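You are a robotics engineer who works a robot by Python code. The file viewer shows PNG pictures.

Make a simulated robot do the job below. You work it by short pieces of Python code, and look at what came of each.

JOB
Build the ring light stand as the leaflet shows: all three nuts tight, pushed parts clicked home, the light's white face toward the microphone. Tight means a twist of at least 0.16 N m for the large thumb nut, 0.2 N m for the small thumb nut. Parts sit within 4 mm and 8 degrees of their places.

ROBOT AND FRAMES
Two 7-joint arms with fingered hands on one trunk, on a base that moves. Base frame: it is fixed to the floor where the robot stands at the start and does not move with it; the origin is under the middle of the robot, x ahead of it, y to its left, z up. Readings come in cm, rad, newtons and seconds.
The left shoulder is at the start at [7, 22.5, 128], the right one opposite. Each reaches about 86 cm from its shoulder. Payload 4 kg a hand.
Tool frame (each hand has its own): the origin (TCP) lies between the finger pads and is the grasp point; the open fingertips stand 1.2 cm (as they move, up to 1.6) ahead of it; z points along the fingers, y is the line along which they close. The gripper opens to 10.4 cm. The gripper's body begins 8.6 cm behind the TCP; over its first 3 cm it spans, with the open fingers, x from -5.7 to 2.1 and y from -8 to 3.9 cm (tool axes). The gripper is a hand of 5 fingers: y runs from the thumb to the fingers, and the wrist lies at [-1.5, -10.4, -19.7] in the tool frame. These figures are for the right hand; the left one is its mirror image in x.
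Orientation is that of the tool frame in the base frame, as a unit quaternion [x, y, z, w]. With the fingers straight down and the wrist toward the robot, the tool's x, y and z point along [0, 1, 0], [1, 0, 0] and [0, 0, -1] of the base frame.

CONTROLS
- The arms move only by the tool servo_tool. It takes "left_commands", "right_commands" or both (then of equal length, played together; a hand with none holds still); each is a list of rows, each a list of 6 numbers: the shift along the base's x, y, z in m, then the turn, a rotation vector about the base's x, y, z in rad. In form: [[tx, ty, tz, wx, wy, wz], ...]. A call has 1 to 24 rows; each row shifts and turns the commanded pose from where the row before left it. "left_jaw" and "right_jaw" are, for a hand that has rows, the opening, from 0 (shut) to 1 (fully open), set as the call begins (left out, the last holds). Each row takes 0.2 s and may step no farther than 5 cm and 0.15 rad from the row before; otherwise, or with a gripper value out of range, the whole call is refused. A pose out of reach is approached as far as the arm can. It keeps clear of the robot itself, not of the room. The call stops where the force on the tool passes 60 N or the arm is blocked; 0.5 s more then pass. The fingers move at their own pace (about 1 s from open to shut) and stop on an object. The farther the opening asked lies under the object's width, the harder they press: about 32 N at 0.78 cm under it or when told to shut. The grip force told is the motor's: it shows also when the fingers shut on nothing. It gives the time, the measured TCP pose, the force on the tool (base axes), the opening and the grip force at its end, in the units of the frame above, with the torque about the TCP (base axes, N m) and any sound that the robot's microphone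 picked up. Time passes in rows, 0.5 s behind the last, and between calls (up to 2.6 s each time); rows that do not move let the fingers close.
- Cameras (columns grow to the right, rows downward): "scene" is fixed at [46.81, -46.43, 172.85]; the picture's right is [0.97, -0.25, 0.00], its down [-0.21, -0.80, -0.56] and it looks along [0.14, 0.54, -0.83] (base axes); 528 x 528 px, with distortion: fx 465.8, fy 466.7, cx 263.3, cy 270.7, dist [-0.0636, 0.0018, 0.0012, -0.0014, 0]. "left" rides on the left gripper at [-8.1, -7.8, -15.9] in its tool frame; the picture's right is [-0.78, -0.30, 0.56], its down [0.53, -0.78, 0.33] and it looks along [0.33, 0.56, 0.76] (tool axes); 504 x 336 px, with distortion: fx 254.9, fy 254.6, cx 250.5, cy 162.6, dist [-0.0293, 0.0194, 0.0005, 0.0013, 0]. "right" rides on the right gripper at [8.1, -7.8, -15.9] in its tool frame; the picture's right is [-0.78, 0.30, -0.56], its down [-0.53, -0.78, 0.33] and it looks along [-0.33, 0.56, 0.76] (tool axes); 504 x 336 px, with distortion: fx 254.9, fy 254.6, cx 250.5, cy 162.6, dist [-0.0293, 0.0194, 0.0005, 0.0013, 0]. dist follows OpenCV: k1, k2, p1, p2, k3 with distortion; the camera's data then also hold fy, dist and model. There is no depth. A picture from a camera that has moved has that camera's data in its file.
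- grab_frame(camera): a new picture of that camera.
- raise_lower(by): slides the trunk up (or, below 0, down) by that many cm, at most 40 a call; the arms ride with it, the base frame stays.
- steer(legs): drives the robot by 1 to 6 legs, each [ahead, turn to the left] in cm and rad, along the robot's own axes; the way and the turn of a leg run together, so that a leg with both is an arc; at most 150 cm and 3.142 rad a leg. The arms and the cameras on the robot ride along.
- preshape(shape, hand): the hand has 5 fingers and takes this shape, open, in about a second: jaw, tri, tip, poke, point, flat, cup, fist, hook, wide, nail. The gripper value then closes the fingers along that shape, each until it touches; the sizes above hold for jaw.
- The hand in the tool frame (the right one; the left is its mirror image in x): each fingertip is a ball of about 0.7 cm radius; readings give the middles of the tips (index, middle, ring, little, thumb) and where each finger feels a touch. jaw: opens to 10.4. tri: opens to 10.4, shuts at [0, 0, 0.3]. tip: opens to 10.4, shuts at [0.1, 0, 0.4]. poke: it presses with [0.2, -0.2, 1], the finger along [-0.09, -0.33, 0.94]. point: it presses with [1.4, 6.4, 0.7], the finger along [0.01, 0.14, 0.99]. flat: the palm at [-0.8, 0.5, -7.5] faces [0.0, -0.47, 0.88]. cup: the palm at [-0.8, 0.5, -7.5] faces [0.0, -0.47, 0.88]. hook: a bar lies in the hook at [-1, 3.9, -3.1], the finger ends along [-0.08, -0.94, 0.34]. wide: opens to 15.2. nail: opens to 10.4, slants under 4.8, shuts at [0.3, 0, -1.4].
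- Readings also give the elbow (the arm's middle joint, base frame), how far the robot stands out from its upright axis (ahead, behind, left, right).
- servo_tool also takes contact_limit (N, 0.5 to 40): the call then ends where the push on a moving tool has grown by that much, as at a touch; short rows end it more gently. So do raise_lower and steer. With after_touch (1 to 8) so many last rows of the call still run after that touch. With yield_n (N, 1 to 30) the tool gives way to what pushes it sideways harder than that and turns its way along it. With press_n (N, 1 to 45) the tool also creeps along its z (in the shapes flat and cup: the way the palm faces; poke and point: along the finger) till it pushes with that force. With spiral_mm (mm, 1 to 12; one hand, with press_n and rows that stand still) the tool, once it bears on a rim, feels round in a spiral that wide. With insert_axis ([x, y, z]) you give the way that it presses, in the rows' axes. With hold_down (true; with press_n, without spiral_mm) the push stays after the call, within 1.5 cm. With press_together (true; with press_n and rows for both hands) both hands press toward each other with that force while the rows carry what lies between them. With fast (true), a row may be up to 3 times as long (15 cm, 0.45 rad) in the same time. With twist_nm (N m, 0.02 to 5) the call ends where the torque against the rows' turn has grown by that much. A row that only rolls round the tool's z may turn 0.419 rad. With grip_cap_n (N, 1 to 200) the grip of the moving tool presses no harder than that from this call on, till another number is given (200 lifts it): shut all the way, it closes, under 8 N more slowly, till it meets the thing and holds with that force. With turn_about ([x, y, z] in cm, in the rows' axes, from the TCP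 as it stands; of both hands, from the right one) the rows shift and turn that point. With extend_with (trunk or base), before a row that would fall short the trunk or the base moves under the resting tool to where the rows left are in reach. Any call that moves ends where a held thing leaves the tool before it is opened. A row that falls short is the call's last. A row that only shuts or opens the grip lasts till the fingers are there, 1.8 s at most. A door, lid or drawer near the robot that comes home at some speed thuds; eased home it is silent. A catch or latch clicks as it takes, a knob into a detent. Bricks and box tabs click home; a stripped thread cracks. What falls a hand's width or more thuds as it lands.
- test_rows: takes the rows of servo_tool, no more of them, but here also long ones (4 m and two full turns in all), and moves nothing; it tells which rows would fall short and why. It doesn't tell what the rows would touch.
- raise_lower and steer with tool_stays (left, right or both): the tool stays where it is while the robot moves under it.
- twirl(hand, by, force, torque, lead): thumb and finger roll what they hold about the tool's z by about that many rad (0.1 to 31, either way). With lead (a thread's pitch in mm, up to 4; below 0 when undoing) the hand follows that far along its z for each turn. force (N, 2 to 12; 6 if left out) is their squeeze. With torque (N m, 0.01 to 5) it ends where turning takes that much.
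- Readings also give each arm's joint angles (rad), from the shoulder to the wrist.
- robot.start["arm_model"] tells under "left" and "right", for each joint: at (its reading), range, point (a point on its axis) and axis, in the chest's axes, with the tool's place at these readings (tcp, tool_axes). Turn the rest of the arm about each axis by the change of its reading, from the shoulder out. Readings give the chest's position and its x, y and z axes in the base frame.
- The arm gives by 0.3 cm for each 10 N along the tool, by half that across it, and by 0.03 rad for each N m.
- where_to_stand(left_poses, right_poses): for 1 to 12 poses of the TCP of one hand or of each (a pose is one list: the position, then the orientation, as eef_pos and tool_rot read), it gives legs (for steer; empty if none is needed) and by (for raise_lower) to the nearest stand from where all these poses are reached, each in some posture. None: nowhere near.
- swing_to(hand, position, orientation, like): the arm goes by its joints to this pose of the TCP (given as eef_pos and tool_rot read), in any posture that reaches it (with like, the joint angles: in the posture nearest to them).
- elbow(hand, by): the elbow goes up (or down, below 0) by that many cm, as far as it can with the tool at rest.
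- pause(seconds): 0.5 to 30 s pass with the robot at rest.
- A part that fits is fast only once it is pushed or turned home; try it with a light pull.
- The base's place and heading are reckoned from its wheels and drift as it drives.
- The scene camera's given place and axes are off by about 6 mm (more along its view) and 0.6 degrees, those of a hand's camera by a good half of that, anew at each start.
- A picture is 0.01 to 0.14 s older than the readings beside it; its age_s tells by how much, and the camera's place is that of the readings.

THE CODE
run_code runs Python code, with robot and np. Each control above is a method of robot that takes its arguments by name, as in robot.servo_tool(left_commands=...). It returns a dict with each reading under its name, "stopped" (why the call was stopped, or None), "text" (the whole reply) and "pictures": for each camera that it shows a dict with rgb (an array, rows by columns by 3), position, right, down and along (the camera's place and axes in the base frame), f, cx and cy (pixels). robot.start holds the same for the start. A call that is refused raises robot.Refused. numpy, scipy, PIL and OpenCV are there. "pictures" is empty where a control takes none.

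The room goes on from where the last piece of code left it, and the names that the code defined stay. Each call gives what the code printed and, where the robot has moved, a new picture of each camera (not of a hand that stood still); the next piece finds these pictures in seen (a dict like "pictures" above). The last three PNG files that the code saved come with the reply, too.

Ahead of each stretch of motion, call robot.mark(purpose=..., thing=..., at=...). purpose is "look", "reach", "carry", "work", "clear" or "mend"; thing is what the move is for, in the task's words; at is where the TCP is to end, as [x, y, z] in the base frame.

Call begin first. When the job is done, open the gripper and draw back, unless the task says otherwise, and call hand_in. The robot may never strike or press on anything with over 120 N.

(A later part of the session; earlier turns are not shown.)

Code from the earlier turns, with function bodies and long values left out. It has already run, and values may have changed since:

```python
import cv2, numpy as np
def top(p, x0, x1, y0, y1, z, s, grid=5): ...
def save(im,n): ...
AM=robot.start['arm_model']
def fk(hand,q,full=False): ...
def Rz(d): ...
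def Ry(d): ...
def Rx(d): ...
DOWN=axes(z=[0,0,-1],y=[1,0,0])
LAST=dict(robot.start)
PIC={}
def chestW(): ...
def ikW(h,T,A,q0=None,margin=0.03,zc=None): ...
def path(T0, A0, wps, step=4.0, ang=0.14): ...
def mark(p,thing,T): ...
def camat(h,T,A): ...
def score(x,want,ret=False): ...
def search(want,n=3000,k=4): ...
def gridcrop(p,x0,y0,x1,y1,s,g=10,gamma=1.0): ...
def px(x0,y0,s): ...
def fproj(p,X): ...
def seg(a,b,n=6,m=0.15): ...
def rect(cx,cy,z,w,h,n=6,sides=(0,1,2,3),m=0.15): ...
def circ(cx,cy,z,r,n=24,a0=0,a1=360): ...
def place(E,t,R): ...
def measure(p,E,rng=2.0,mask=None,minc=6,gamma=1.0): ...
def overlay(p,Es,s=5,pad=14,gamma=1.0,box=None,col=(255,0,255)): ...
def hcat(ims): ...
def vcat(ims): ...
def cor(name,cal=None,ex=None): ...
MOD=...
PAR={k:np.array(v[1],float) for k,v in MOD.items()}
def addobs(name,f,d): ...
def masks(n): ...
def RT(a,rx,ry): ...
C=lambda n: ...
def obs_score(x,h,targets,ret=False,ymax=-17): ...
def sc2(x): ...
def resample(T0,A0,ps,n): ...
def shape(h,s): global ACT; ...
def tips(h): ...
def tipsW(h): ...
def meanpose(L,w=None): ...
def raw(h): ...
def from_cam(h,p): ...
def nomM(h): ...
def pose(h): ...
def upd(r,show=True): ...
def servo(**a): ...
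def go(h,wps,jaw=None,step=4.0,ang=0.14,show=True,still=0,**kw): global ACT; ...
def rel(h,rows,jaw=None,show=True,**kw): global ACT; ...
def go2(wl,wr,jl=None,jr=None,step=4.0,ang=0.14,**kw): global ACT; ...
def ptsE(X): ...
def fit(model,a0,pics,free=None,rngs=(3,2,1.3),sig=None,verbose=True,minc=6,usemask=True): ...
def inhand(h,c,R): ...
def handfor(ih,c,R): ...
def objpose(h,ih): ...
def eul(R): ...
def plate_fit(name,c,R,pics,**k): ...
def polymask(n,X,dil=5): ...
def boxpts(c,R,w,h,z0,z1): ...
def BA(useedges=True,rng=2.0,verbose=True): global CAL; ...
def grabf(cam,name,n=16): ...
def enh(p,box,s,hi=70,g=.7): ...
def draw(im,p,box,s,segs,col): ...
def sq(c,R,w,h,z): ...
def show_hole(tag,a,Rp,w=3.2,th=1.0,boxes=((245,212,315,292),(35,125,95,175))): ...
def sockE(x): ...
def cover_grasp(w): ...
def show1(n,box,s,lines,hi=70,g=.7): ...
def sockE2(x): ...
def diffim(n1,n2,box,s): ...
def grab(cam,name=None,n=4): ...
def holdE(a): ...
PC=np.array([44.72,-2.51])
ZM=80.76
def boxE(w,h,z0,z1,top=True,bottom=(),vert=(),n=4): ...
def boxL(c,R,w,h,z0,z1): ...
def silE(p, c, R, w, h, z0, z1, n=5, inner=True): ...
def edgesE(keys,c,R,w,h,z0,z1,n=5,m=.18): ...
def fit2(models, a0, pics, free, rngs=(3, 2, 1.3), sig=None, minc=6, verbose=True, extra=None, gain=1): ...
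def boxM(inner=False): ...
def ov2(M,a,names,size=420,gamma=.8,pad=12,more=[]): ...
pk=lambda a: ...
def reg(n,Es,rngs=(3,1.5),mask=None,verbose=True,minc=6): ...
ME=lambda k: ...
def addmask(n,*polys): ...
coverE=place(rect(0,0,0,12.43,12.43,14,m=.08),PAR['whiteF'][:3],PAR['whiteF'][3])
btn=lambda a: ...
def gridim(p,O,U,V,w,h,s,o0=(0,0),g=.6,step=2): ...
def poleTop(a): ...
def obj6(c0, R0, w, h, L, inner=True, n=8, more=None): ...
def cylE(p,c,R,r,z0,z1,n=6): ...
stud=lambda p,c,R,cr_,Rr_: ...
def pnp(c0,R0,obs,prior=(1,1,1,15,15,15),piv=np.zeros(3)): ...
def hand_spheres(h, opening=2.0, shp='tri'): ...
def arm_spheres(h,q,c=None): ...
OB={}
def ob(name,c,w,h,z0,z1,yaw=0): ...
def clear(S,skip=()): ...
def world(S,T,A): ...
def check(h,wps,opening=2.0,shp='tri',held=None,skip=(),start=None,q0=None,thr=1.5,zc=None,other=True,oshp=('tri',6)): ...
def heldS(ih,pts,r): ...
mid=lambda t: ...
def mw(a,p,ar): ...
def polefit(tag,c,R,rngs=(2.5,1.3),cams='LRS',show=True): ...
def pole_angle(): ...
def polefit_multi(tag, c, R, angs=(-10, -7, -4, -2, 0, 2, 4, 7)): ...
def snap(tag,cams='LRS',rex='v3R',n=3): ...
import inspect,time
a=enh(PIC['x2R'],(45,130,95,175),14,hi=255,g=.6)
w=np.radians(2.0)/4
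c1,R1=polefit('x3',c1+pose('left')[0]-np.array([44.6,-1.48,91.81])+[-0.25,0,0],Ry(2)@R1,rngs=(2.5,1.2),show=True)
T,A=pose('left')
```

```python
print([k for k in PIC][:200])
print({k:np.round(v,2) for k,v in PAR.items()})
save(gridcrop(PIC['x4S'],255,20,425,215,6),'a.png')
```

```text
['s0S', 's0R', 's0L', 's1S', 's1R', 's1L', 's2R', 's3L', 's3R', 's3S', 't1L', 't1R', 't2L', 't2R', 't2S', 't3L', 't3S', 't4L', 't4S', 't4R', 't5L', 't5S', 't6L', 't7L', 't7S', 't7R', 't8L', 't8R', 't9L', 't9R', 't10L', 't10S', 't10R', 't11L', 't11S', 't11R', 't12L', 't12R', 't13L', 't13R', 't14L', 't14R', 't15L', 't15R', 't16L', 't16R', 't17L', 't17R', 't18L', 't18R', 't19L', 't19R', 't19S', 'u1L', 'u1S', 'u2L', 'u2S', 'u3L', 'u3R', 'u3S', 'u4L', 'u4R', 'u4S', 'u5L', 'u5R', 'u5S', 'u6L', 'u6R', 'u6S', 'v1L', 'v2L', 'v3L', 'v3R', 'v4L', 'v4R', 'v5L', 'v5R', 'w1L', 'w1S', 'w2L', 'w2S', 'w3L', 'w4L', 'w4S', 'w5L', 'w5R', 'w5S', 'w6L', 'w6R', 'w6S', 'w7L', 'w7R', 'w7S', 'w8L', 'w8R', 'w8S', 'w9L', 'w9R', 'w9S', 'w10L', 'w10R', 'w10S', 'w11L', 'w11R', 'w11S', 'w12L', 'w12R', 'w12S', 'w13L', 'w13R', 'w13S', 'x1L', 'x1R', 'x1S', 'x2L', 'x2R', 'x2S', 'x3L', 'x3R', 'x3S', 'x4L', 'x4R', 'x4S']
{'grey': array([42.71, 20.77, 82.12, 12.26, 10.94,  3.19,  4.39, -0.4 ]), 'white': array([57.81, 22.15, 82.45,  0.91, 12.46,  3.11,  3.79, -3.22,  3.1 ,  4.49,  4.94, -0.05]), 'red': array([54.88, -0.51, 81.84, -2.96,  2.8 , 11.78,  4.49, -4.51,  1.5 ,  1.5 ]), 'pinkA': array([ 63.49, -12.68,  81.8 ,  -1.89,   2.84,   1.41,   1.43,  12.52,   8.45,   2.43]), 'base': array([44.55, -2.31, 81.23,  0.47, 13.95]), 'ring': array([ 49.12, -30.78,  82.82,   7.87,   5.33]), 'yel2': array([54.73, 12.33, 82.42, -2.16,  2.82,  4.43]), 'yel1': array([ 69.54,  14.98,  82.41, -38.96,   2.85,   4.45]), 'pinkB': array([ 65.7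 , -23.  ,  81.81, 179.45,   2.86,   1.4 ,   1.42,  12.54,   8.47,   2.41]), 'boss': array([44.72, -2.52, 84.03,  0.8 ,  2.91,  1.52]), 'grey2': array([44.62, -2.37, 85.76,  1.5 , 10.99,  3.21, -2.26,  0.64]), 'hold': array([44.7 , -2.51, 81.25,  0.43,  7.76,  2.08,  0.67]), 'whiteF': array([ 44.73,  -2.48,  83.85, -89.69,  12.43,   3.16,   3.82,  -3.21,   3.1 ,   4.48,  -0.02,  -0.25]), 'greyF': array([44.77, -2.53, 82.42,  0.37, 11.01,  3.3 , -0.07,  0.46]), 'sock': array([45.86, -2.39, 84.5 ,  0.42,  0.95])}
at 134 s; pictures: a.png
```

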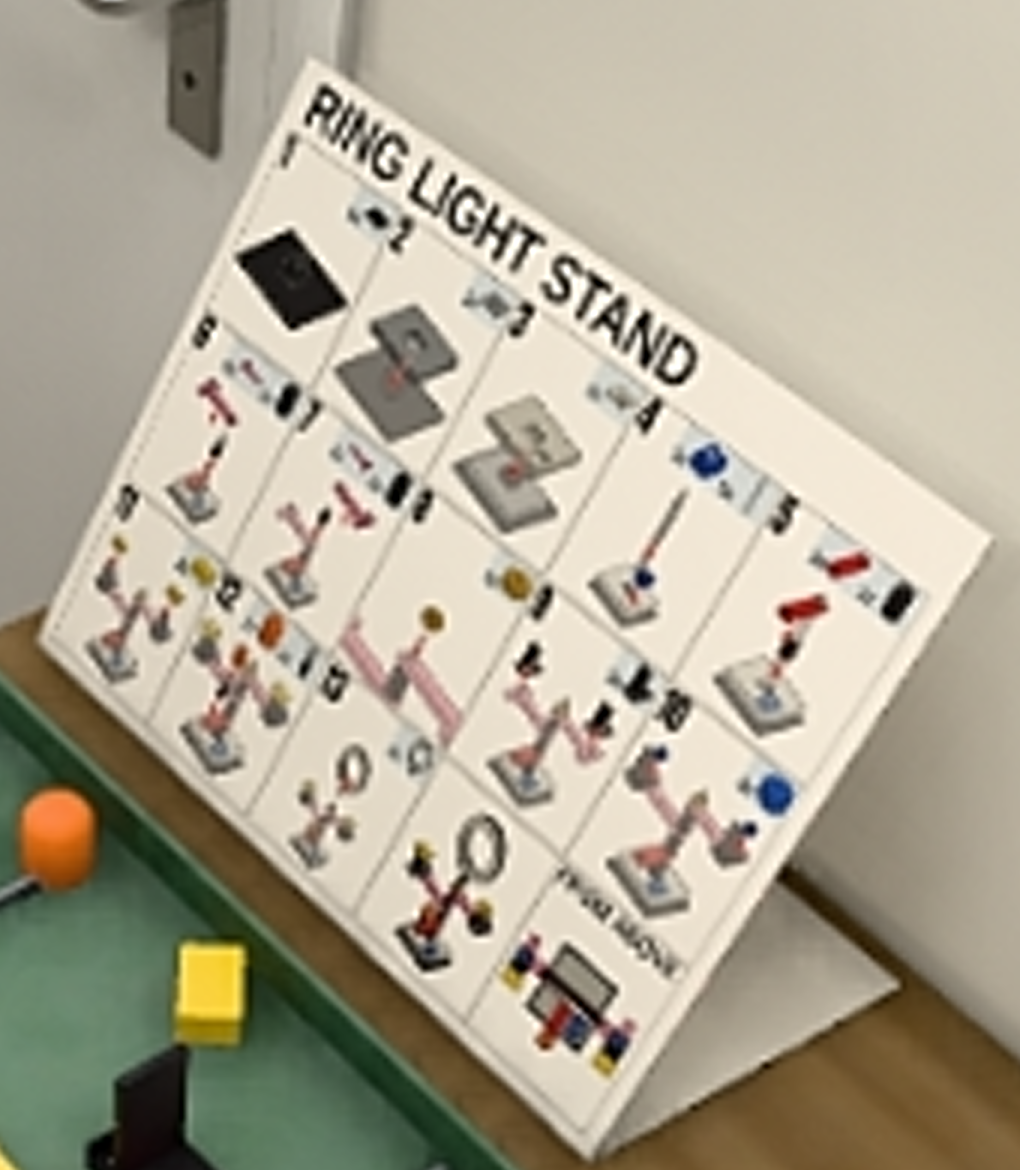

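```python
def seeing(P,names=None,maxd=60):
    out=[]
    for n in (names or PIC):
        p=C(n);uv=fproj(p,np.array([P],float))[0];H,W=p['rgb'].shape[:2];d=(np.array(P)-p['position'])
        if d@p['along']>3 and 12<uv[0]<W-12 and 12<uv[1]<H-12 and (np.linalg.norm(d)<maxd or n[-1]=='S'):
            m=masks(n)
            if m is None or not m[int(uv[1]),int(uv[0])]: out.append((n,round(float(np.linalg.norm(d))),uv.round()))
    return out
def crops(P,names,r=4,size=260,gamma=.6,E=None):
    ims=[]
    for n in names:
        p=C(n);uv=fproj(p,np.array([P],float))[0];d=(np.array(P)-p['position'])@p['along'];k=r*p['f']/d
        box=(uv[0]-k,uv[1]-k,uv[0]+k,uv[1]+k)
        im=(gridcrop(p,*box,size/(2*k),gamma=gamma) if E is None else overlay(p,E(p),size/(2*k),box=box,gamma=gamma)).copy()
        cv2.putText(im,n,(3,14),0,.5,(255,255,0),1);ims.append(im)
    nr=max(1,1400//size)
    return vcat([hcat(ims[i:i+nr]) for i in range(0,len(ims),nr)])
s1=seeing([36.8,31.1,83]);s3=seeing([54.9,-8.6,83],maxd=36)
print([(a,b) for a,b,_ in s1]);print([(a,b) for a,b,_ in s3])
save(crops([36.8,31.1,83],[a for a,b,_ in s1 if a[-1]!='S'][:14]+['x4S']),'a.png')
save(crops([54.9,-8.6,83],[a for a,b,_ in s3 if a[-1]!='S'][::3][:14]+['x4S']),'b.png')
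```

```text
[('s0S', 125), ('s1S', 125), ('s1L', 49), ('s3S', 125), ('t2S', 125), ('t3S', 125), ('t4S', 125), ('t5S', 125), ('t7S', 125), ('t8L', 26), ('t9L', 26), ('t10L', 26), ('t10S', 125), ('t11S', 125), ('t19S', 125), ('u1S', 125), ('u2S', 125), ('u3S', 125), ('u4S', 125), ('u5S', 125), ('u6S', 125), ('w1S', 125), ('w2S', 125), ('w4S', 125), ('w5S', 125), ('w6S', 125), ('w7S', 125), ('w8S', 125), ('w9S', 125), ('w10S', 125), ('w11S', 125), ('w12S', 125), ('w13S', 125), ('x1S', 125), ('x2S', 125), ('x3S', 125), ('x4S', 125)]
[('s0S', 108), ('s1S', 108), ('s3R', 35), ('s3S', 108), ('t1R', 35), ('t2R', 35), ('t2S', 108), ('t3S', 108), ('t4S', 108), ('t4R', 35), ('t5S', 108), ('t7S', 108), ('t7R', 35), ('t8R', 35), ('t9R', 35), ('t10S', 108), ('t10R', 35), ('t11L', 24), ('t11S', 108), ('t11R', 35), ('t12L', 23), ('t12R', 35), ('t13L', 23), ('t13R', 35), ('t14L', 23), ('t14R', 35), ('t15L', 23), ('t15R', 35), ('t16L', 23), ('t16R', 35), ('t17L', 24), ('t17R', 35), ('t18L', 23), ('t18R', 35), ('t19L', 26), ('t19R', 35), ('t19S', 108), ('u1S', 108), ('u2S', 108), ('u3R', 35), ('u3S', 108), ('u4R', 35), ('u4S', 108), ('u5R', 35), ('u5S', 108), ('u6R', 35), ('u6S', 108), ('v3L', 29), ('v3R', 35), ('v4L', 28), ('v4R', 35), ('v5L', 30), ('v5R', 35), ('w1S', 108), ('w2S', 108), ('w4S', 108), ('w5R', 35), ('w5S', 108), ('w6R', 35), ('w6S', 108), ('w7R', 35), ('w7S', 108), ('w8R', 35), ('w8S', 108), ('w9R', 35), ('w9S', 108), ('w10R', 35), ('w10S', 108), ('w11R', 35), ('w11S', 108), ('w12R', 35), ('w12S', 108), ('w13L', 34), ('w13R', 35), ('w13S', 108), ('x1L', 34), ('x1R', 35), ('x1S', 108), ('x2L', 34), ('x2R', 35), ('x2S', 108), ('x3R', 35), ('x3S', 108), ('x4R', 35), ('x4S', 108)]
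at 134 s; pictures: a.png, b.png
```

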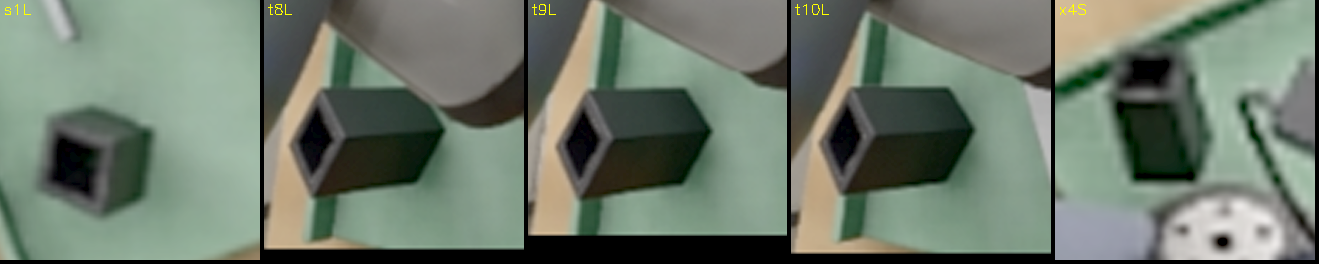

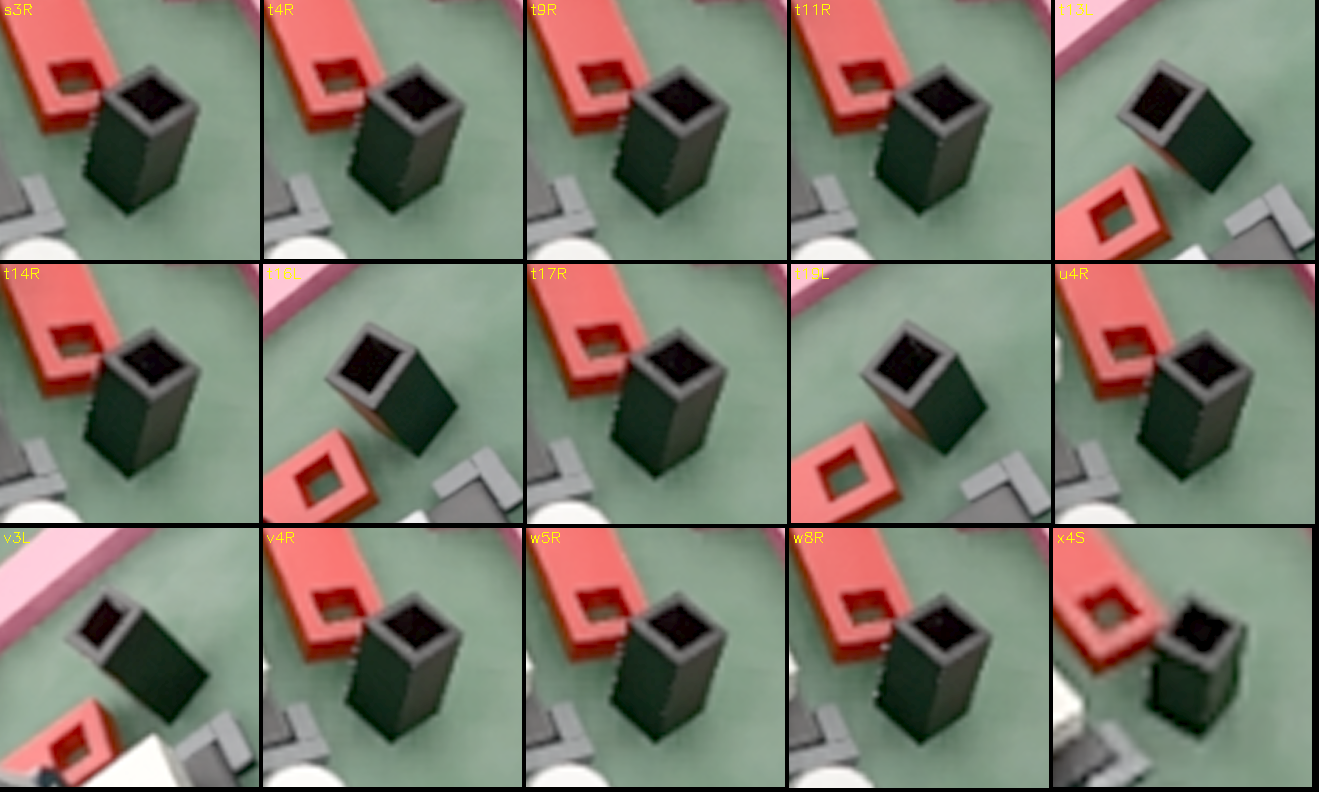

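```python
def sqE(c,R,w,h,z,n=4,m=.2):
    E=[]
    for ax,(a,b) in enumerate(((w,h),(h,w))):
        for s in(-1,1):
            for t in np.linspace(-.5+m,.5-m,n):
                v=np.zeros(3);d=np.zeros(3);v[ax]=t*a;v[1-ax]=s*b/2;v[2]=z;d[ax]=1
                E.append(np.r_[c+R@v,R@d])
    return np.array(E)
def spM(a,p,ar):
    # x,y,zb,yaw,rx,ry,w,height,hole
    k=silE(p,ar[:3],RT(*ar[3:6]),ar[6],ar[6],0,ar[7],inner=True);R=RT(*a[3:6])
    return np.vstack([edgesE(k,a[:3],R,a[6],a[6],0,a[7]),sqE(a[:3],R,a[8],a[8],a[7])])
def search(M,a0,pics,grid,rng=1.0,gain=.6):
    # coarse search over parameter offsets by edge strength
    import itertools
    cams=[]
    for n in pics:
        p=C(n);im=255*(PIC[n].get('f32',PIC[n]['rgb']).astype(np.float32)/255.)**gain
        im=cv2.GaussianBlur(im.astype(np.float32),(0,0),rng);gx=cv2.Sobel(im,cv2.CV_32F,1,0)/8;gy=cv2.Sobel(im,cv2.CV_32F,0,1)/8;cams.append((p,gx,gy,masks(n)))
    best=(-1,None);keys=list(grid)
    for off in itertools.product(*[grid[k] for k in keys]):
        a=np.array(a0,float);a[keys]+=off;sc=0
        for p,gx,gy,m in cams:
            E=M(a,p,a);uv=fproj(p,E[:,:3]);t=fproj(p,E[:,:3]+.05*E[:,3:])-uv;t/=np.linalg.norm(t,axis=1)[:,None]+1e-9
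            H,W=gx.shape[:2];u=np.clip(np.round(uv[:,0]),0,W-1).astype(int);v=np.clip(np.round(uv[:,1]),0,H-1).astype(int)
            g=np.linalg.norm(-gx[v,u]*t[:,1:2]+gy[v,u]*t[:,0:1],axis=1)
            if m is not None:g=g*(m[v,u]==0)
            sc+=np.sqrt(g).mean()
        if sc>best[0]:best=(sc,a)
    return best[1]
P3=['t13L','t16L','t19L','v3L','v3R','x4S']
g={0:np.arange(-.9,.91,.2),1:np.arange(-.9,.91,.2),3:np.arange(-45,45,10)}
a=search(spM,[54.9,-8.6,ZM,20,0,0,2.1,4.1,1.45],P3[1::3],g);print(a)
a3=fit2(spM,a,P3,[0,1,3,6,7,8],gain=.6,rngs=(2.5,1.5,1.2))
P1=['t8L','t9L','t10L','s1L','x4S']
a=search(spM,[36.8,31.1,ZM,35,0,0,*a3[6:]],['t9L','x4S'],{0:np.arange(-1.5,1.51,.3),1:np.arange(-1.5,1.51,.3),3:np.arange(-45,45,10)});print(a)
a1=fit2(spM,a,P1,[0,1,3],gain=.6,rngs=(2.5,1.5,1.2))
save(vcat([crops(a3[:3]+[0,0,2],P3,r=3.5,size=230,E=lambda p:spM(a3,p,a3)),crops(a1[:3]+[0,0,2],P1,r=3.5,size=230,E=lambda p:spM(a1,p,a1))]),'a.png')
```

```text
[55.   -8.7  80.76 15.    0.    0.    2.1   4.1   1.45]
fit [55.19 -8.69 80.76 20.34  0.    0.    2.14  3.82  1.39] n [55, 57, 51, 54, 55, 53] med [0.61, 0.67, 0.47, 0.39, 0.23, 0.23]
[36.5  32.6  80.76 50.    0.    0.    2.14  3.82  1.39]
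fit [36.53 32.73 80.76 52.61  0.    0.    2.14  3.82  1.39] n [36, 50, 38, 52, 53] med [0.67, 0.33, 0.42, 0.21, 0.2]
at 134 s; pictures: a.png
```

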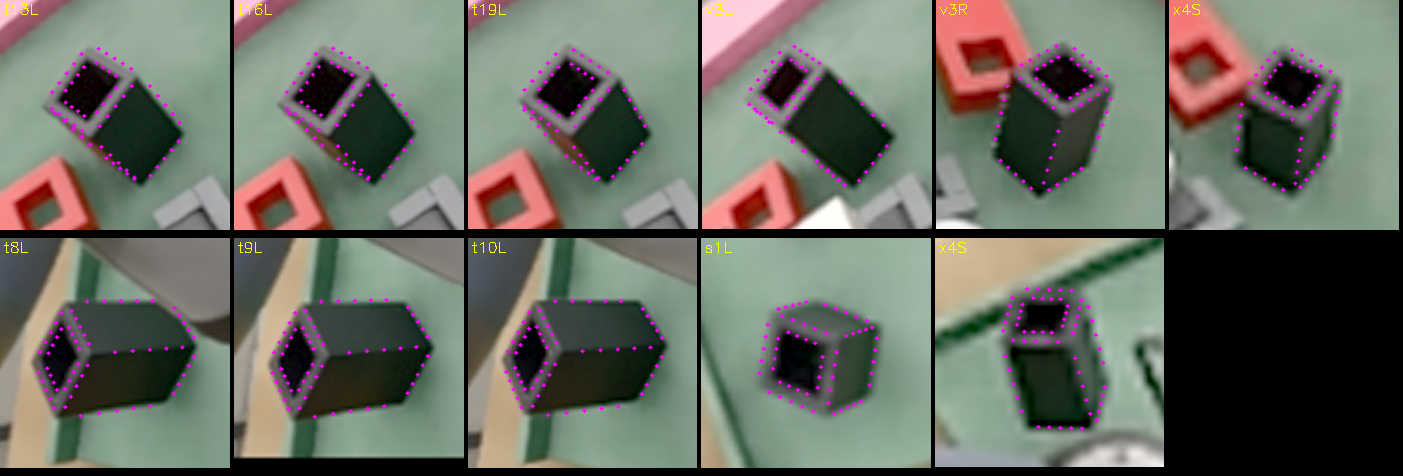

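```python
for nm,aa,PP in(('sp1',a1,P1),('sp3',a3,P3)): fit2(spM,aa,PP,[0,1,2,3,6,7,8],gain=.6,rngs=(1.5,1.2))
ob('sp1',a1[:2],2.1,2.1,ZM,84.7,a1[3]);ob('sp3',a3[:2],2.1,2.1,ZM,84.7,a3[3])
ob('pole',PC,1.34,1.34,84,99.6);ob('stud',PC,.66,.66,99.6,102.8)
T0,A0=pose('left');print(chestW())
for yaw in(52.6,-37.4):
  for tl in (35,45):
    A=Rz(yaw)@Rx(-tl)@DOWN;G=np.array([36.53,32.73,83.4])-A[:,2]*0.35
    w=[(T0+[0,4,1],A0),(G-A[:,2]*6+[0,0,2],A),(G,A)]
    print('yaw',yaw,tl);q=check('left',w,opening=4.2,skip=('cover',))
    Ap=Rz(.5)@Rx(-tl)@DOWN
    check('left',[(G+[0,0,8],A),([PC[0],PC[1]+5,107],Ap),([PC[0],PC[1],106],Ap),([PC[0],PC[1],86.8],Ap)],opening=2.1,start=(G,A),q0=q,skip=('sp1',))
```

```text
fit [36.53 32.64 80.82 52.91  0.    0.    2.11  3.87  1.34] n [44, 48, 37, 52, 53] med [0.6, 0.28, 0.41, 0.13, 0.23]
fit [55.24 -8.65 80.62 20.71  0.    0.    2.1   3.91  1.43] n [55, 57, 51, 54, 56, 55] med [0.41, 0.48, 0.71, 0.5, 0.15, 0.2]
[  0.18  -0.1  127.93]
yaw 52.6 35
left n 25 ik err 0.00 q [-0.6   0.03  0.33  2.18  0.19 -0.76  0.88] margin 0.11 j 4 other arm 18.8 elbow [-9.87 23.88 99.64]
    mat 1.2 at 24 [1.0, 2.8, 0.4]
    rimL 1.0 at 24 [1.0, 2.8, 0.4]
    sp1 0.9 at 24 [0.0, -2.8, 0.4]
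    pole 1.3 at 0 [0.0, -2.8, 0.4]
left n 35 ik err 1.67 q [-0.15 -0.21 -0.25  1.94  0.17 -1.08  0.32] margin 0.03 j 2 other arm 16.1 elbow [ 4.16 14.97 95.87]
    cover 1.2 at 34 [1.0, 1.8, 0.4]
    pole 0.2 at 27 [1.0, 1.8, 0.4]
    stud 0.6 at 26 [0.0, -1.8, 0.4]
yaw 52.6 45
left n 25 ik err 0.00 q [-0.64  0.02  0.37  2.11  0.47 -0.55  0.76] margin 0.21 j 4 other arm 18.8 elbow [-11.16  23.94 100.46]
    mat 1.1 at 24 [1.0, 2.8, 0.4]
    rimL 0.8 at 24 [1.0, 3.2, -0.6]
    sp1 0.9 at 24 [0.0, -2.8, 0.4]
    pole 1.3 at 0 [0.0, -2.8, 0.4]
left n 35 ik err 0.74 q [ 0.2   0.48 -0.86  1.91  0.26 -0.7   1.28] margin 0.03 j 4 other arm 16.1 elbow [14.33 36.32 98.83]
    cover 1.1 at 34 [1.0, 1.8, 0.4]
    pole 0.2 at 27 [1.0, 1.8, 0.4]
    stud 0.6 at 26 [0.0, -1.8, 0.4]
yaw -37.4 35
left n 24 ik err 0.00 q [-0.14  0.94 -0.12  1.53  1.83 -1.17 -0.71] margin 0.68 j 2 other arm 18.8 elbow [  6.28  48.81 108.09]
    mat 1.2 at 23 [1.0, 2.8, 0.4]
    sp1 0.9 at 23 [0.0, -2.8, 0.4]
    pole 1.3 at 0 [0.0, -2.8, 0.4]
left n 35 ik err 0.00 q [ 0.2   0.4  -0.83  1.94  0.17 -0.94  1.19] margin 0.16 j 4 other arm 16.1 elbow [14.76 33.83 97.87]
    cover 1.2 at 34 [1.0, 1.8, 0.4]
    pole 0.2 at 27 [1.0, 1.8, 0.4]
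    stud 0.6 at 26 [0.0, -1.8, 0.4]
yaw -37.4 45
left n 25 ik err 0.00 q [-0.04  0.88 -0.15  1.36  1.91 -1.33 -0.73] margin 0.57 j 6 other arm 18.8 elbow [  8.31  47.55 106.53]
    mat 1.1 at 24 [1.0, 2.8, 0.4]
    rimL 1.2 at 24 [4.6, 2.2, -5.3]
    sp1 0.9 at 24 [0.0, -2.8, 0.4]
    pole 1.3 at 0 [0.0, -2.8, 0.4]
left n 35 ik err 0.00 q [ 0.11  0.4  -0.73  1.91  0.31 -0.74  1.1 ] margin 0.17 j 4 other arm 16.1 elbow [11.93 34.   97.36]
    cover 1.1 at 34 [1.0, 1.8, 0.4]
    pole 0.2 at 27 [1.0, 1.8, 0.4]
    stud 0.6 at 26 [0.0, -1.8, 0.4]
at 134 s; pictures: none, as the robot has not moved
```

```python
T0,A0=pose('left')
TL=40
A=Rz(-37.3)@Rx(-TL)@DOWN;G=np.array([36.53,32.7,83.4])-A[:,2]*0.35
pre=G-A[:,2]*4.5
mark('clear','pole',T0+[0,4,1.2])
w=[(T0,A0),(T0+[-0.3,4,1.2],A0,2.0)]
r=go('left',w,jaw=0.44,show=False)
mark('reach','spacer',pre)
r=go('left',[(pre+[1,-2,3],A),(pre,A)])
snap('y1',n=4)
a=search(spM,a1,['y1L'],{0:np.arange(-.6,.61,.15),1:np.arange(-.6,.61,.15)})
a1=fit2(spM,np.r_[a[:6],2.1,3.9,1.42],['y1L','y1S'],[0,1,3],gain=.6,rngs=(2.5,1.5,1.2))
save(crops(a1[:3]+[0,0,2],['y1L','y1S'],r=5,size=500,E=lambda p:spM(a1,p,a1)),'a.png');print(tips('left'))
```

```text
t 138.5 stopped: None | chest z 127.87
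  left [38.4  35.15 87.11] y [ 0.8  -0.61  0.  ] z [-0.39 -0.51 -0.77] F [-0.34  0.23  0.4 ] M [ 0.02 -0.01  0.  ] w 4.65 g 0.1 
    q [-0.04  0.96 -0.1   1.43  1.92 -1.32 -0.7 ]
  > left joints allow a turn about the tool's z of: [1.047, -4.014]
fit [36.46 32.53 80.76 51.03  0.    0.    2.1   3.9   1.42] n [59, 56] med [0.23, 0.12]
[[-0.95  2.99  0.38]
 [ 0.88  2.99  0.4 ]
 [ 2.5  -0.66 -5.55]
 [ 3.76 -0.73 -6.19]
 [ 0.12 -3.16  0.28]]
at 138 s; pictures: scene, left, a.png
```

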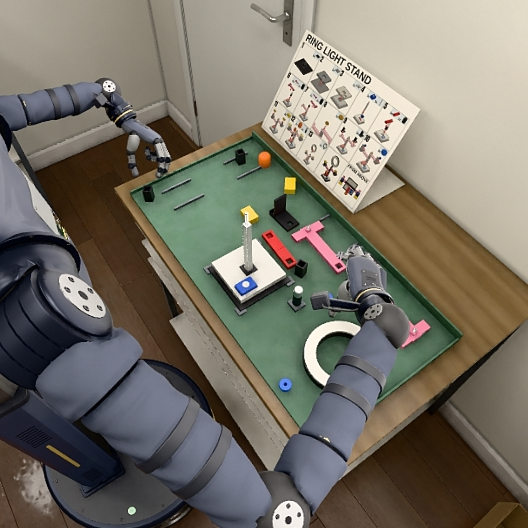

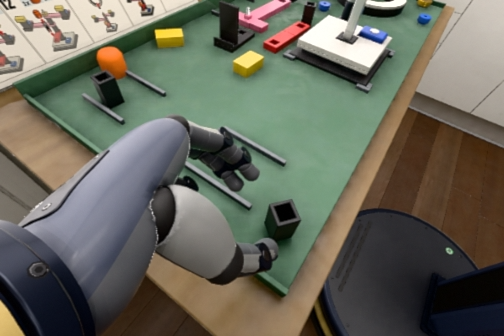

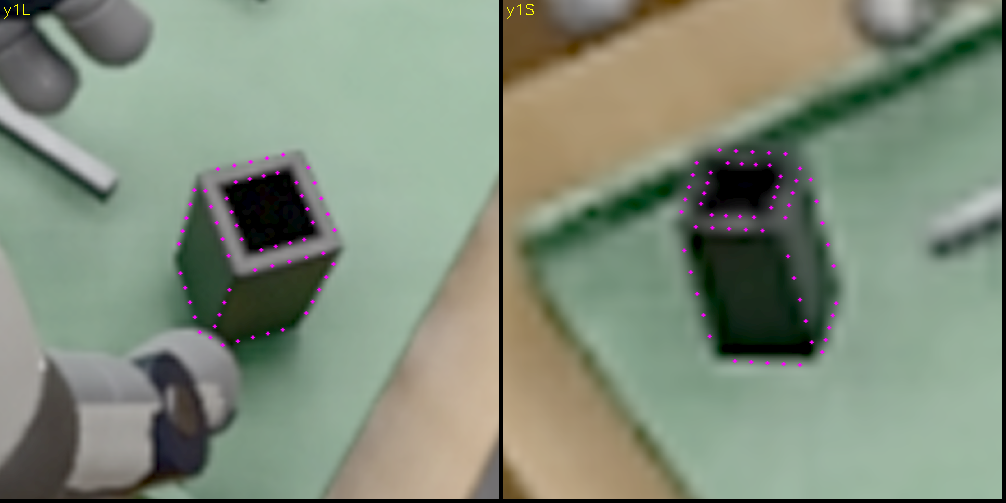

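```python
A=Rz(a1[3]-90)@Rx(-TL)@DOWN;G=np.array([a1[0],a1[1],83.3])-A@[0.02,-0.12,0.35]
mark('reach','spacer',G)
r=go('left',[(G,A,1.6)],jaw=0.36,show=False)
r=rel('left',[[0,0,0]],jaw=0.0,grip_cap_n=10)
snap('y2',n=4)
b=fit2(spM,a1,['y2L','y2S'],[0,1,3,4,5],gain=.6,rngs=(2.5,1.5,1.2))
save(crops(a1[:3]+[0,0,2],['y2L','y2S'],r=5,size=500,E=lambda p:spM(b,p,b)),'a.png');print(tips('left'))
```

```text
t 141.0 stopped: None | chest z 127.87
  left [36.74 32.67 83.58] y [ 0.78 -0.63  0.  ] z [-0.4  -0.5  -0.77] F [-0.15  0.16 -0.2 ] M [-0.01  0.01  0.  ] w 1.84 g 9.4 
    q [-0.07  0.9  -0.14  1.43  1.87 -1.28 -0.74]
  > left_mean force: [0.12, 0.09, -0.01]
  > left_touch: [[-0.92, 0.99, 0.33], [0.85, 0.9, 0.25], -, -, [0.02, -1.21, 0.21]]
  > right_mean force: [-0.19, 0.18, -0.15]
  > left joints allow a turn about the tool's z of: [2.094, -3.84]
fit [36.54 32.45 80.76 50.47  0.47 -0.31  2.1   3.9   1.42] n [45, 54] med [0.28, 0.39]
[[-0.91  1.49  0.38]
 [ 0.94  1.49  0.4 ]
 [ 2.45 -0.69 -5.99]
 [ 3.63 -0.87 -6.47]
 [ 0.03 -1.72  0.29]]
at 141 s; pictures: scene, left, a.png
```

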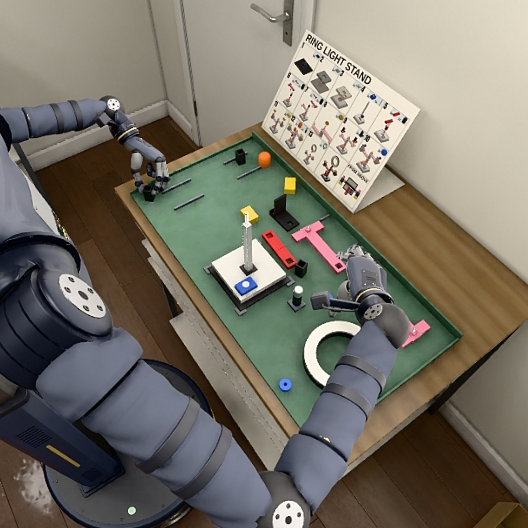

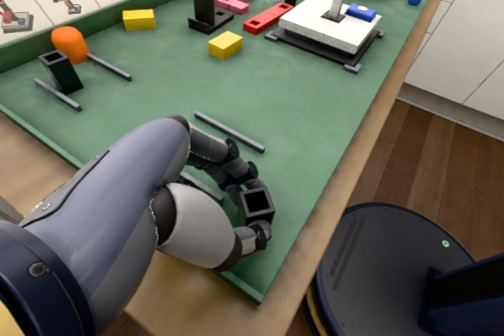

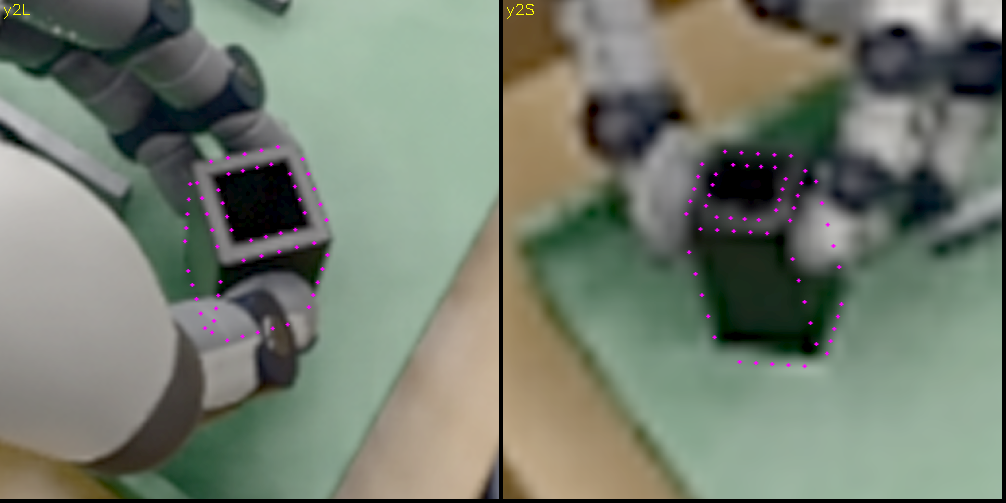

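```python
IH=inhand('left',b[:3],Rz(b[3]-90));print(IH)
print(np.array(AM['left']['range']),np.array(AM['right']['range']))
print(LAST['right_joint angles'],LAST['stands out'])
```

```text
(array([ 1.58, -0.03,  2.36]), array([[-0.  ,  0.77, -0.64],
       [ 1.  ,  0.01,  0.  ],
       [ 0.01, -0.64, -0.77]]))
[[-1.15  2.97]
 [-0.4   2.57]
 [-2.57  2.57]
 [ 0.03  2.51]
 [-2.86  2.86]
 [-2.01  2.01]
 [-3.    3.  ]] [[-1.15  2.97]
 [-0.4   2.57]
 [-2.57  2.57]
 [ 0.03  2.51]
 [-2.86  2.86]
 [-2.01  2.01]
 [-3.    3.  ]]
[0.482, 0.958, -0.641, 1.655, 1.773, -0.796, -0.578] [61.2, 27.0, 56.2, 56.6]
at 141 s; pictures: none, as the robot has not moved
```

```python
rng_=np.random.default_rng(0)
def seeds(h,n=10):
    lim=np.array(AM[h]['range']);S=[np.array(LAST[h+'_joint angles'])]
    for i in range(n):S.append(np.array([rng_.uniform(-.5,1.2),rng_.uniform(0,1.4),rng_.uniform(-1.2,.6),rng_.uniform(.8,2),rng_.uniform(-2.5,2.5),rng_.uniform(-1.4,1.4),rng_.uniform(-2,2)]))
    return S
def minclear(S,skip=()):
    d=clear(S,skip);k=min(d,key=lambda k:d[k][0]);return round(d[k][0],1),k
def evalp(h,T,A,q,zc=None,opening=3.5,shp='tri',skip=('mat',)):
    q,e=ikW(h,T,A,q,zc=zc);c=chestW().copy()
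    if zc is not None:c[2]=zc
    lim=np.array(AM[h]['range']);mg=np.minimum(q-lim[:,0],lim[:,1]-q).min()
    return q,e,mg,minclear(world(hand_spheres(h,opening,shp),T,A),skip),minclear(arm_spheres(h,q,c),skip),c+fk(h,q,True)[2][3]
def chain(h,poses,q,zc=None,opening=3.5,shp='tri',skip=('mat',),step=5,ang=.25):
    ps=[poses[0]]+path(*poses[0],poses[1:],step,ang);me=0;mg=9;hc=(99,'');ac=(99,'');Q=[];E=[]
    for T,A in ps:
        q,e,m,a,b_,el=evalp(h,T,A,q,zc,opening,shp,skip);me=max(me,e);mg=min(mg,m);hc=min(hc,a);ac=min(ac,b_);Q.append(q);E.append(el)
        if e>.5:break
    return dict(err=round(me,2),mg=round(mg,2),hand=hc,arm=ac,q0=Q[0],q1=Q[-1],e0=E[0].round(),e1=E[-1].round(),n=len(Q),N=len(ps))
OBsave=dict(OB);OB.pop('sp1',None)
rc=np.array([54.88,-0.51,81.84]);RR=Rz(-2.96);hole=rc+RR@[0,-4.51,-1.05]
t0=time.time()
for h in('right','left'):
  for yaw in(0,180):
    for lean in(-45,-30,0,30):   # about the bar's x axis: negative = wrist toward +y (the blind end)
      s=2.8 if (h=='right')==(yaw==0) else 0.5
      if lean==30 and s>1:continue
      A=RR@Rx(lean)@Rz(yaw)@DOWN;G=rc+RR@[0,s,0.0];ih=(A.T@(hole-G),A.T@RR)
      Tp,Ap=handfor(ih,[PC[0],PC[1],104],Rz(90.5));Tq,_=handfor(ih,[PC[0],PC[1],88],Rz(90.5))
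      best=None
      for zc in(128,140):
        for q in seeds(h,4):
            q,e=ikW(h,G,A,q,zc=zc)
            if e>.2:continue
            r=chain(h,[(G,A),(G+[0,0,24],A),(Tp+[0,0,1],Ap),(Tq,Ap)],q,zc)
            sc=(r['err']<.3,min(r['arm'][0],2),r['mg'])
            if best is None or sc>best[0]:best=(sc,zc,r)
      print(h,yaw,lean,None if best is None else (best[1],best[2]))
print(time.time()-t0)
```

```text
right 0 -45 (128, {'err': 1.09, 'mg': np.float64(0.03), 'hand': (0.2, 'cover'), 'arm': (2.9, 'stud'), 'q0': array([ 0.91, -0.37, -1.64,  0.6 ,  0.16, -1.61,  1.05]), 'q1': array([ 1.43,  0.53, -1.77,  2.48,  0.32, -1.38,  0.49]), 'e0': array([ 31.,  -9., 109.]), 'e1': array([ 36., -38., 124.]), 'n': 12, 'N': 17})
right 0 -30 (128, {'err': 0.38, 'mg': np.float64(0.03), 'hand': (0.1, 'cover'), 'arm': (2.2, 'pole'), 'q0': array([ 0.67, -0.2 , -1.1 ,  0.99, -0.3 , -1.58,  0.9 ]), 'q1': array([-0.05,  0.34, -0.6 ,  2.23,  0.46, -1.19, -1.01]), 'e0': array([ 28., -14., 104.]), 'e1': array([  7., -33.,  97.]), 'n': 17, 'N': 17})
right 0 0 (128, {'err': 0.0, 'mg': np.float64(0.03), 'hand': (-1.0, 'stud'), 'arm': (-0.8, 'stud'), 'q0': array([ 0.22, -0.37, -0.31,  1.4 , -0.54, -1.14,  0.45]), 'q1': array([ 0.23,  0.28, -0.55,  1.98,  0.88, -1.57, -0.79]), 'e0': array([ 16., -10.,  99.]), 'e1': array([ 16., -31.,  97.]), 'n': 17, 'N': 17})
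right 180 -45 None
right 180 -30 None
right 180 0 None
right 180 30 None
left 0 -45 (140, {'err': 0.0, 'mg': np.float64(0.03), 'hand': (0.0, 'cover'), 'arm': (10.3, 'yel2'), 'q0': array([ 0.38,  0.17, -0.72,  0.88,  1.47, -0.33, -0.2 ]), 'q1': array([-0.08, -0.32, -0.82,  1.21, -1.24, -1.59,  2.82]), 'e0': array([ 21.,  27., 110.]), 'e1': array([  6.,  11., 109.]), 'n': 17, 'N': 17})
left 0 -30 (128, {'err': 0.92, 'mg': np.float64(0.03), 'hand': (-0.0, 'cover'), 'arm': (9.2, 'pole'), 'q0': array([ 0.33,  0.23, -0.65,  1.51,  0.41, -0.83,  0.73]), 'q1': array([ 0.19, -0.37, -0.83,  2.06, -1.02, -1.98,  1.49]), 'e0': array([19., 29., 98.]), 'e1': array([14.,  9., 99.]), 'n': 11, 'N': 17})
left 0 0 (128, {'err': 1.2, 'mg': np.float64(0.03), 'hand': (-0.3, 'stud'), 'arm': (-0.1, 'stud'), 'q0': array([ 0.35, -0.01, -0.65,  1.47, -0.17, -1.23,  0.64]), 'q1': array([ 0.49, -0.37, -0.55,  1.84, -0.64, -1.98,  0.66]), 'e0': array([20., 21., 98.]), 'e1': array([ 23.,   9., 102.]), 'n': 8, 'N': 17})
left 0 30 (140, {'err': 0.26, 'mg': np.float64(0.03), 'hand': (-2.1, 'pole'), 'arm': (-1.0, 'stud'), 'q0': array([ 0.84, -0.25, -1.89,  0.57, -2.83,  1.16, -1.84]), 'q1': array([ 0.89, -0.37, -1.57,  0.45, -2.13,  1.93, -0.8 ]), 'e0': array([ 30.,  12., 118.]), 'e1': array([ 31.,   9., 121.]), 'n': 17, 'N': 17})
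left 180 -45 None
left 180 -30 None
left 180 0 None
53.21027684211731
at 141 s; pictures: none, as the robot has not moved
```

```python
OB=dict(OBsave);OB.pop('sp1')
Tp,Ap=handfor(IH,[PC[0],PC[1],103.7],Rz(.5))
T0,A0=pose('left');TR,AR=pose('right')
wl=[(T0+[0,0,3],A0,1.6),(Tp+[-1,9,1],Ap),(Tp,Ap,3)]
wr=[(TR+[0,5,6],AR)]
check('left',wl,opening=2.1,held=heldS(IH,[(0,0,1),(0,0,3)],1.4));check('right',wr,opening=10.4,shp='jaw')
mark('carry','spacer',Tp)
r=go2(wl,wr)
snap('y3',rex=None,n=4)
save(hcat([PIC['y3L']['rgb'],PIC['y3R']['rgb']]),'b.png')
save(crops([PC[0],PC[1],102],['y3L','y3R','y3S'],r=7,size=460),'a.png')
```

```text
left n 24 ik err 0.00 q [ 0.46  0.33 -0.67  2.3   0.43 -1.47  1.26] margin 0.1 j 4 other arm 18.5 elbow [ 22.7   32.03 100.33]
    mat 1.1 at 0 [0.9, -0.0, 1.6]
    stud 0.5 at 23 [0.9, -0.0, 1.6]
right n 4 ik err 0.00 q [ 0.62  0.95 -0.69  1.8   1.6  -0.82 -0.27] margin 0.71 j 4 other arm 34.0 elbow [ 20.16 -48.58 112.15]
t 144.5 stopped: None | chest z 128.02
  left [ 44.72  -2.21 106.56] y [1.   0.02 0.  ] z [ 0.01 -0.64 -0.77] F [-0.59 -0.74  0.  ] M [0.01 0.04 0.01] w 1.76 g 10.4 
    q [ 0.49  0.37 -0.71  2.31  0.43 -1.46  1.31]
  right [ 53.29 -16.96 101.08] y [0.7  0.64 0.31] z [ 0.01  0.42 -0.91] F [-0.41  0.04 -0.5 ] M [ 0.01 -0.   -0.01] w 10.37 g 0.1 
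    q [ 0.61  0.94 -0.69  1.81  1.6  -0.82 -0.26]
  > left_touch: [[-0.91, 1.03, 0.42], [0.9, 1.04, 0.39], -, -, [0.05, -1.22, 0.33]]
  > left joints allow a turn about the tool's z of: [4.363, -1.571]
  > right joints allow a turn about the tool's z of: [2.967, -2.793]
at 144 s; pictures: scene, right, left, b.png, a.png
```

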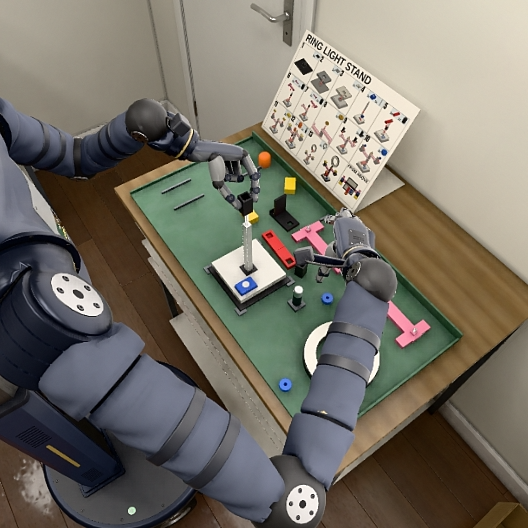

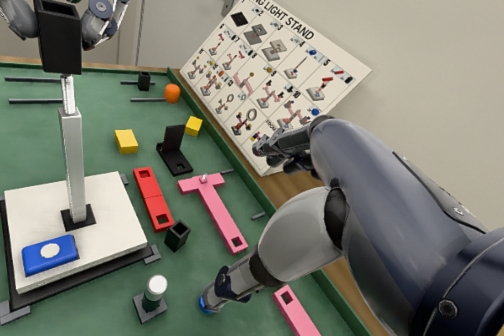

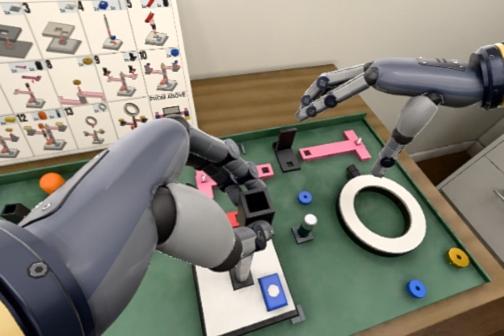

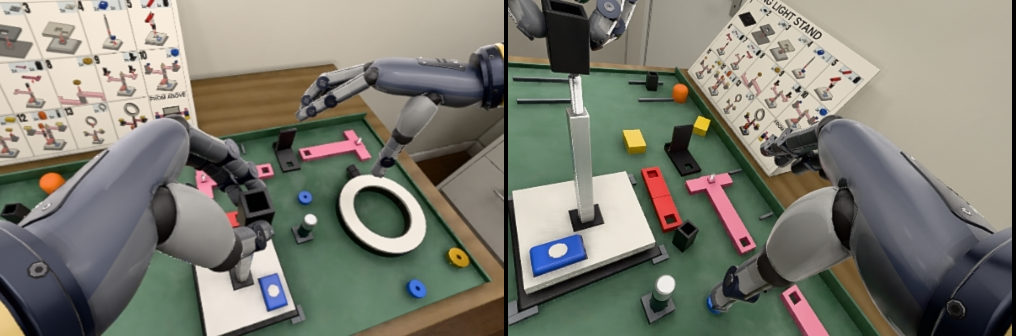

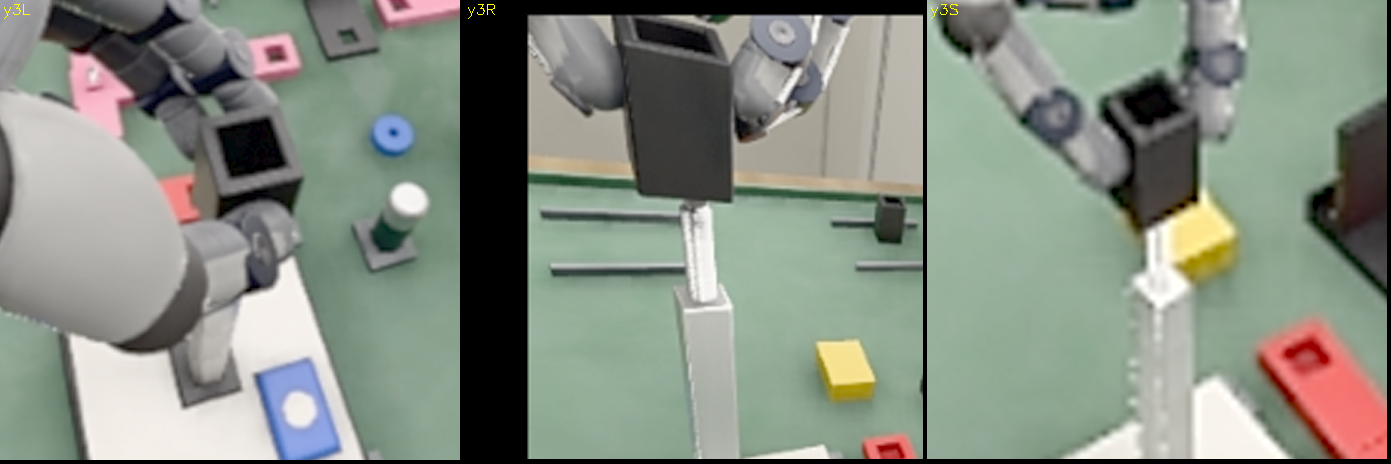

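```python
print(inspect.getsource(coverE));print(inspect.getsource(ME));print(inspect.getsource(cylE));print(list(MOD))
def st(): return [ME(k) for k in STATIC]
STATIC=['whiteF','boss','red','pinkA','pinkB','yel2','yel1','ring']
for n in('y3L','y3R','y3S'): reg(n,st(),rngs=(3,1.5,1.2))
def poleM(a,p,ar,z0=84.6):
    # x,y,tiltx,tilty,yaw,w,ztop,zstud  (x,y at z=84)
    R=RT(a[4],a[2],a[3]);c=np.array([a[0],a[1],84.0]);Rr=RT(ar[4],ar[2],ar[3]);cr=np.array([ar[0],ar[1],84.])
    k=[kk for kk in silE(p,cr,Rr,ar[5],ar[5],z0-84,ar[6]-84,inner=True) if kk[0]==2 or kk[2]==1]
    E=[edgesE([kk],c,R,a[5],a[5],z0-84,a[6]-84,n=(24 if kk[0]==2 else 4),m=(.03 if kk[0]==2 else .2)) for kk in k]
    E.append(cylE(p,c,R,0.33,a[6]-84+.5,a[7]-84-.3))
    return np.vstack(E)
ap=fit2(poleM,[44.72,-2.52,0,0,.5,1.34,99.6,102.8],['y3L','y3R','y3S','y1L'],range(7),rngs=(2.5,1.5,1.2),sig=[.2,.2,1,1,2,.2,1])
cS,RS=objpose('left',IH)
sp0=np.r_[cS,.5,0,0,2.1,3.9,1.42];print(sp0)
asp=fit2(spM,sp0,['y3L','y3R','y3S'],range(6),gain=.6,rngs=(2.5,1.5,1.2),sig=[.3,.3,.3,3,3,3])
save(crops([PC[0],PC[1],102],['y3L','y3R','y3S'],r=7,size=460,E=lambda p:[poleM(ap,p,ap),spM(asp,p,asp)]),'a.png')
save(hcat([overlay(C(n),st(),1.4,box=(0,0,504,336)) for n in('y3L','y3R')]),'b.png')
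```

```text
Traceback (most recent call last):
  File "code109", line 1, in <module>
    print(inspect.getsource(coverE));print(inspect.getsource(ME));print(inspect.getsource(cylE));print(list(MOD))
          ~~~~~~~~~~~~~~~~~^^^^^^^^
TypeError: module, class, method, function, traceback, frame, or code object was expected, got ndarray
at 144 s; pictures: none, as the robot has not moved
```

```python
print(list(MOD))
def st(): return [ME(k) for k in STATIC]
STATIC=['whiteF','boss','red','pinkA','pinkB','yel2','yel1','ring']
for n in('y3L','y3R','y3S'): reg(n,st(),rngs=(3,1.5,1.2))
def poleM(a,p,ar,z0=84.6):
    # x,y,tiltx,tilty,yaw,w,ztop,zstud  (x,y at z=84)
    R=RT(a[4],a[2],a[3]);c=np.array([a[0],a[1],84.0]);Rr=RT(ar[4],ar[2],ar[3]);cr=np.array([ar[0],ar[1],84.])
    k=[kk for kk in silE(p,cr,Rr,ar[5],ar[5],z0-84,ar[6]-84,inner=True) if kk[0]==2 or kk[2]==1]
    E=[edgesE([kk],c,R,a[5],a[5],z0-84,a[6]-84,n=(24 if kk[0]==2 else 4),m=(.03 if kk[0]==2 else .2)) for kk in k]
    E.append(cylE(p,c,R,0.33,a[6]-84+.5,a[7]-84-.3))
    return np.vstack(E)
ap=fit2(poleM,[44.72,-2.52,0,0,.5,1.34,99.6,102.8],['y3L','y3R','y3S','y1L'],range(7),rngs=(2.5,1.5,1.2),sig=[.2,.2,1,1,2,.2,1])
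cS,RS=objpose('left',IH)
sp0=np.r_[cS,.5,0,0,2.1,3.9,1.42];print(sp0)
asp=fit2(spM,sp0,['y3L','y3R','y3S'],range(6),gain=.6,rngs=(2.5,1.5,1.2),sig=[.3,.3,.3,3,3,3])
save(crops([PC[0],PC[1],102],['y3L','y3R','y3S'],r=7,size=460,E=lambda p:[poleM(ap,p,ap),spM(asp,p,asp)]),'a.png')
save(hcat([overlay(C(n),st(),1.4,box=(0,0,504,336)) for n in('y3L','y3R')]),'b.png')
```

```text
['grey', 'white', 'red', 'pinkA', 'base', 'ring', 'yel2', 'yel1', 'pinkB', 'boss', 'grey2', 'hold', 'whiteF', 'greyF', 'sock']
reg y3L [-0.05 -0.03  0.02 -0.01  0.1   0.04] 147 0.11
reg y3R [-0.01  0.06  0.05 -0.01  0.02  0.05] 213 0.08
reg y3S [ 0.04  0.01 -0.03  0.01  0.01 -0.01] 254 0.1
fit [ 44.68  -2.59  -0.46   0.26   1.8    1.38  99.6  102.8 ] n [2, 90, 92, 16] med [0.15, 0.15, 0.35, 0.34]
[ 44.7   -2.51 103.74   0.5    0.     0.     2.1    3.9    1.42]
fit [ 44.51  -2.5  103.77  -1.43   1.19   0.55   2.1    3.9    1.42] n [47, 37, 52] med [0.23, 0.3, 0.29]
at 144 s; pictures: a.png, b.png
```

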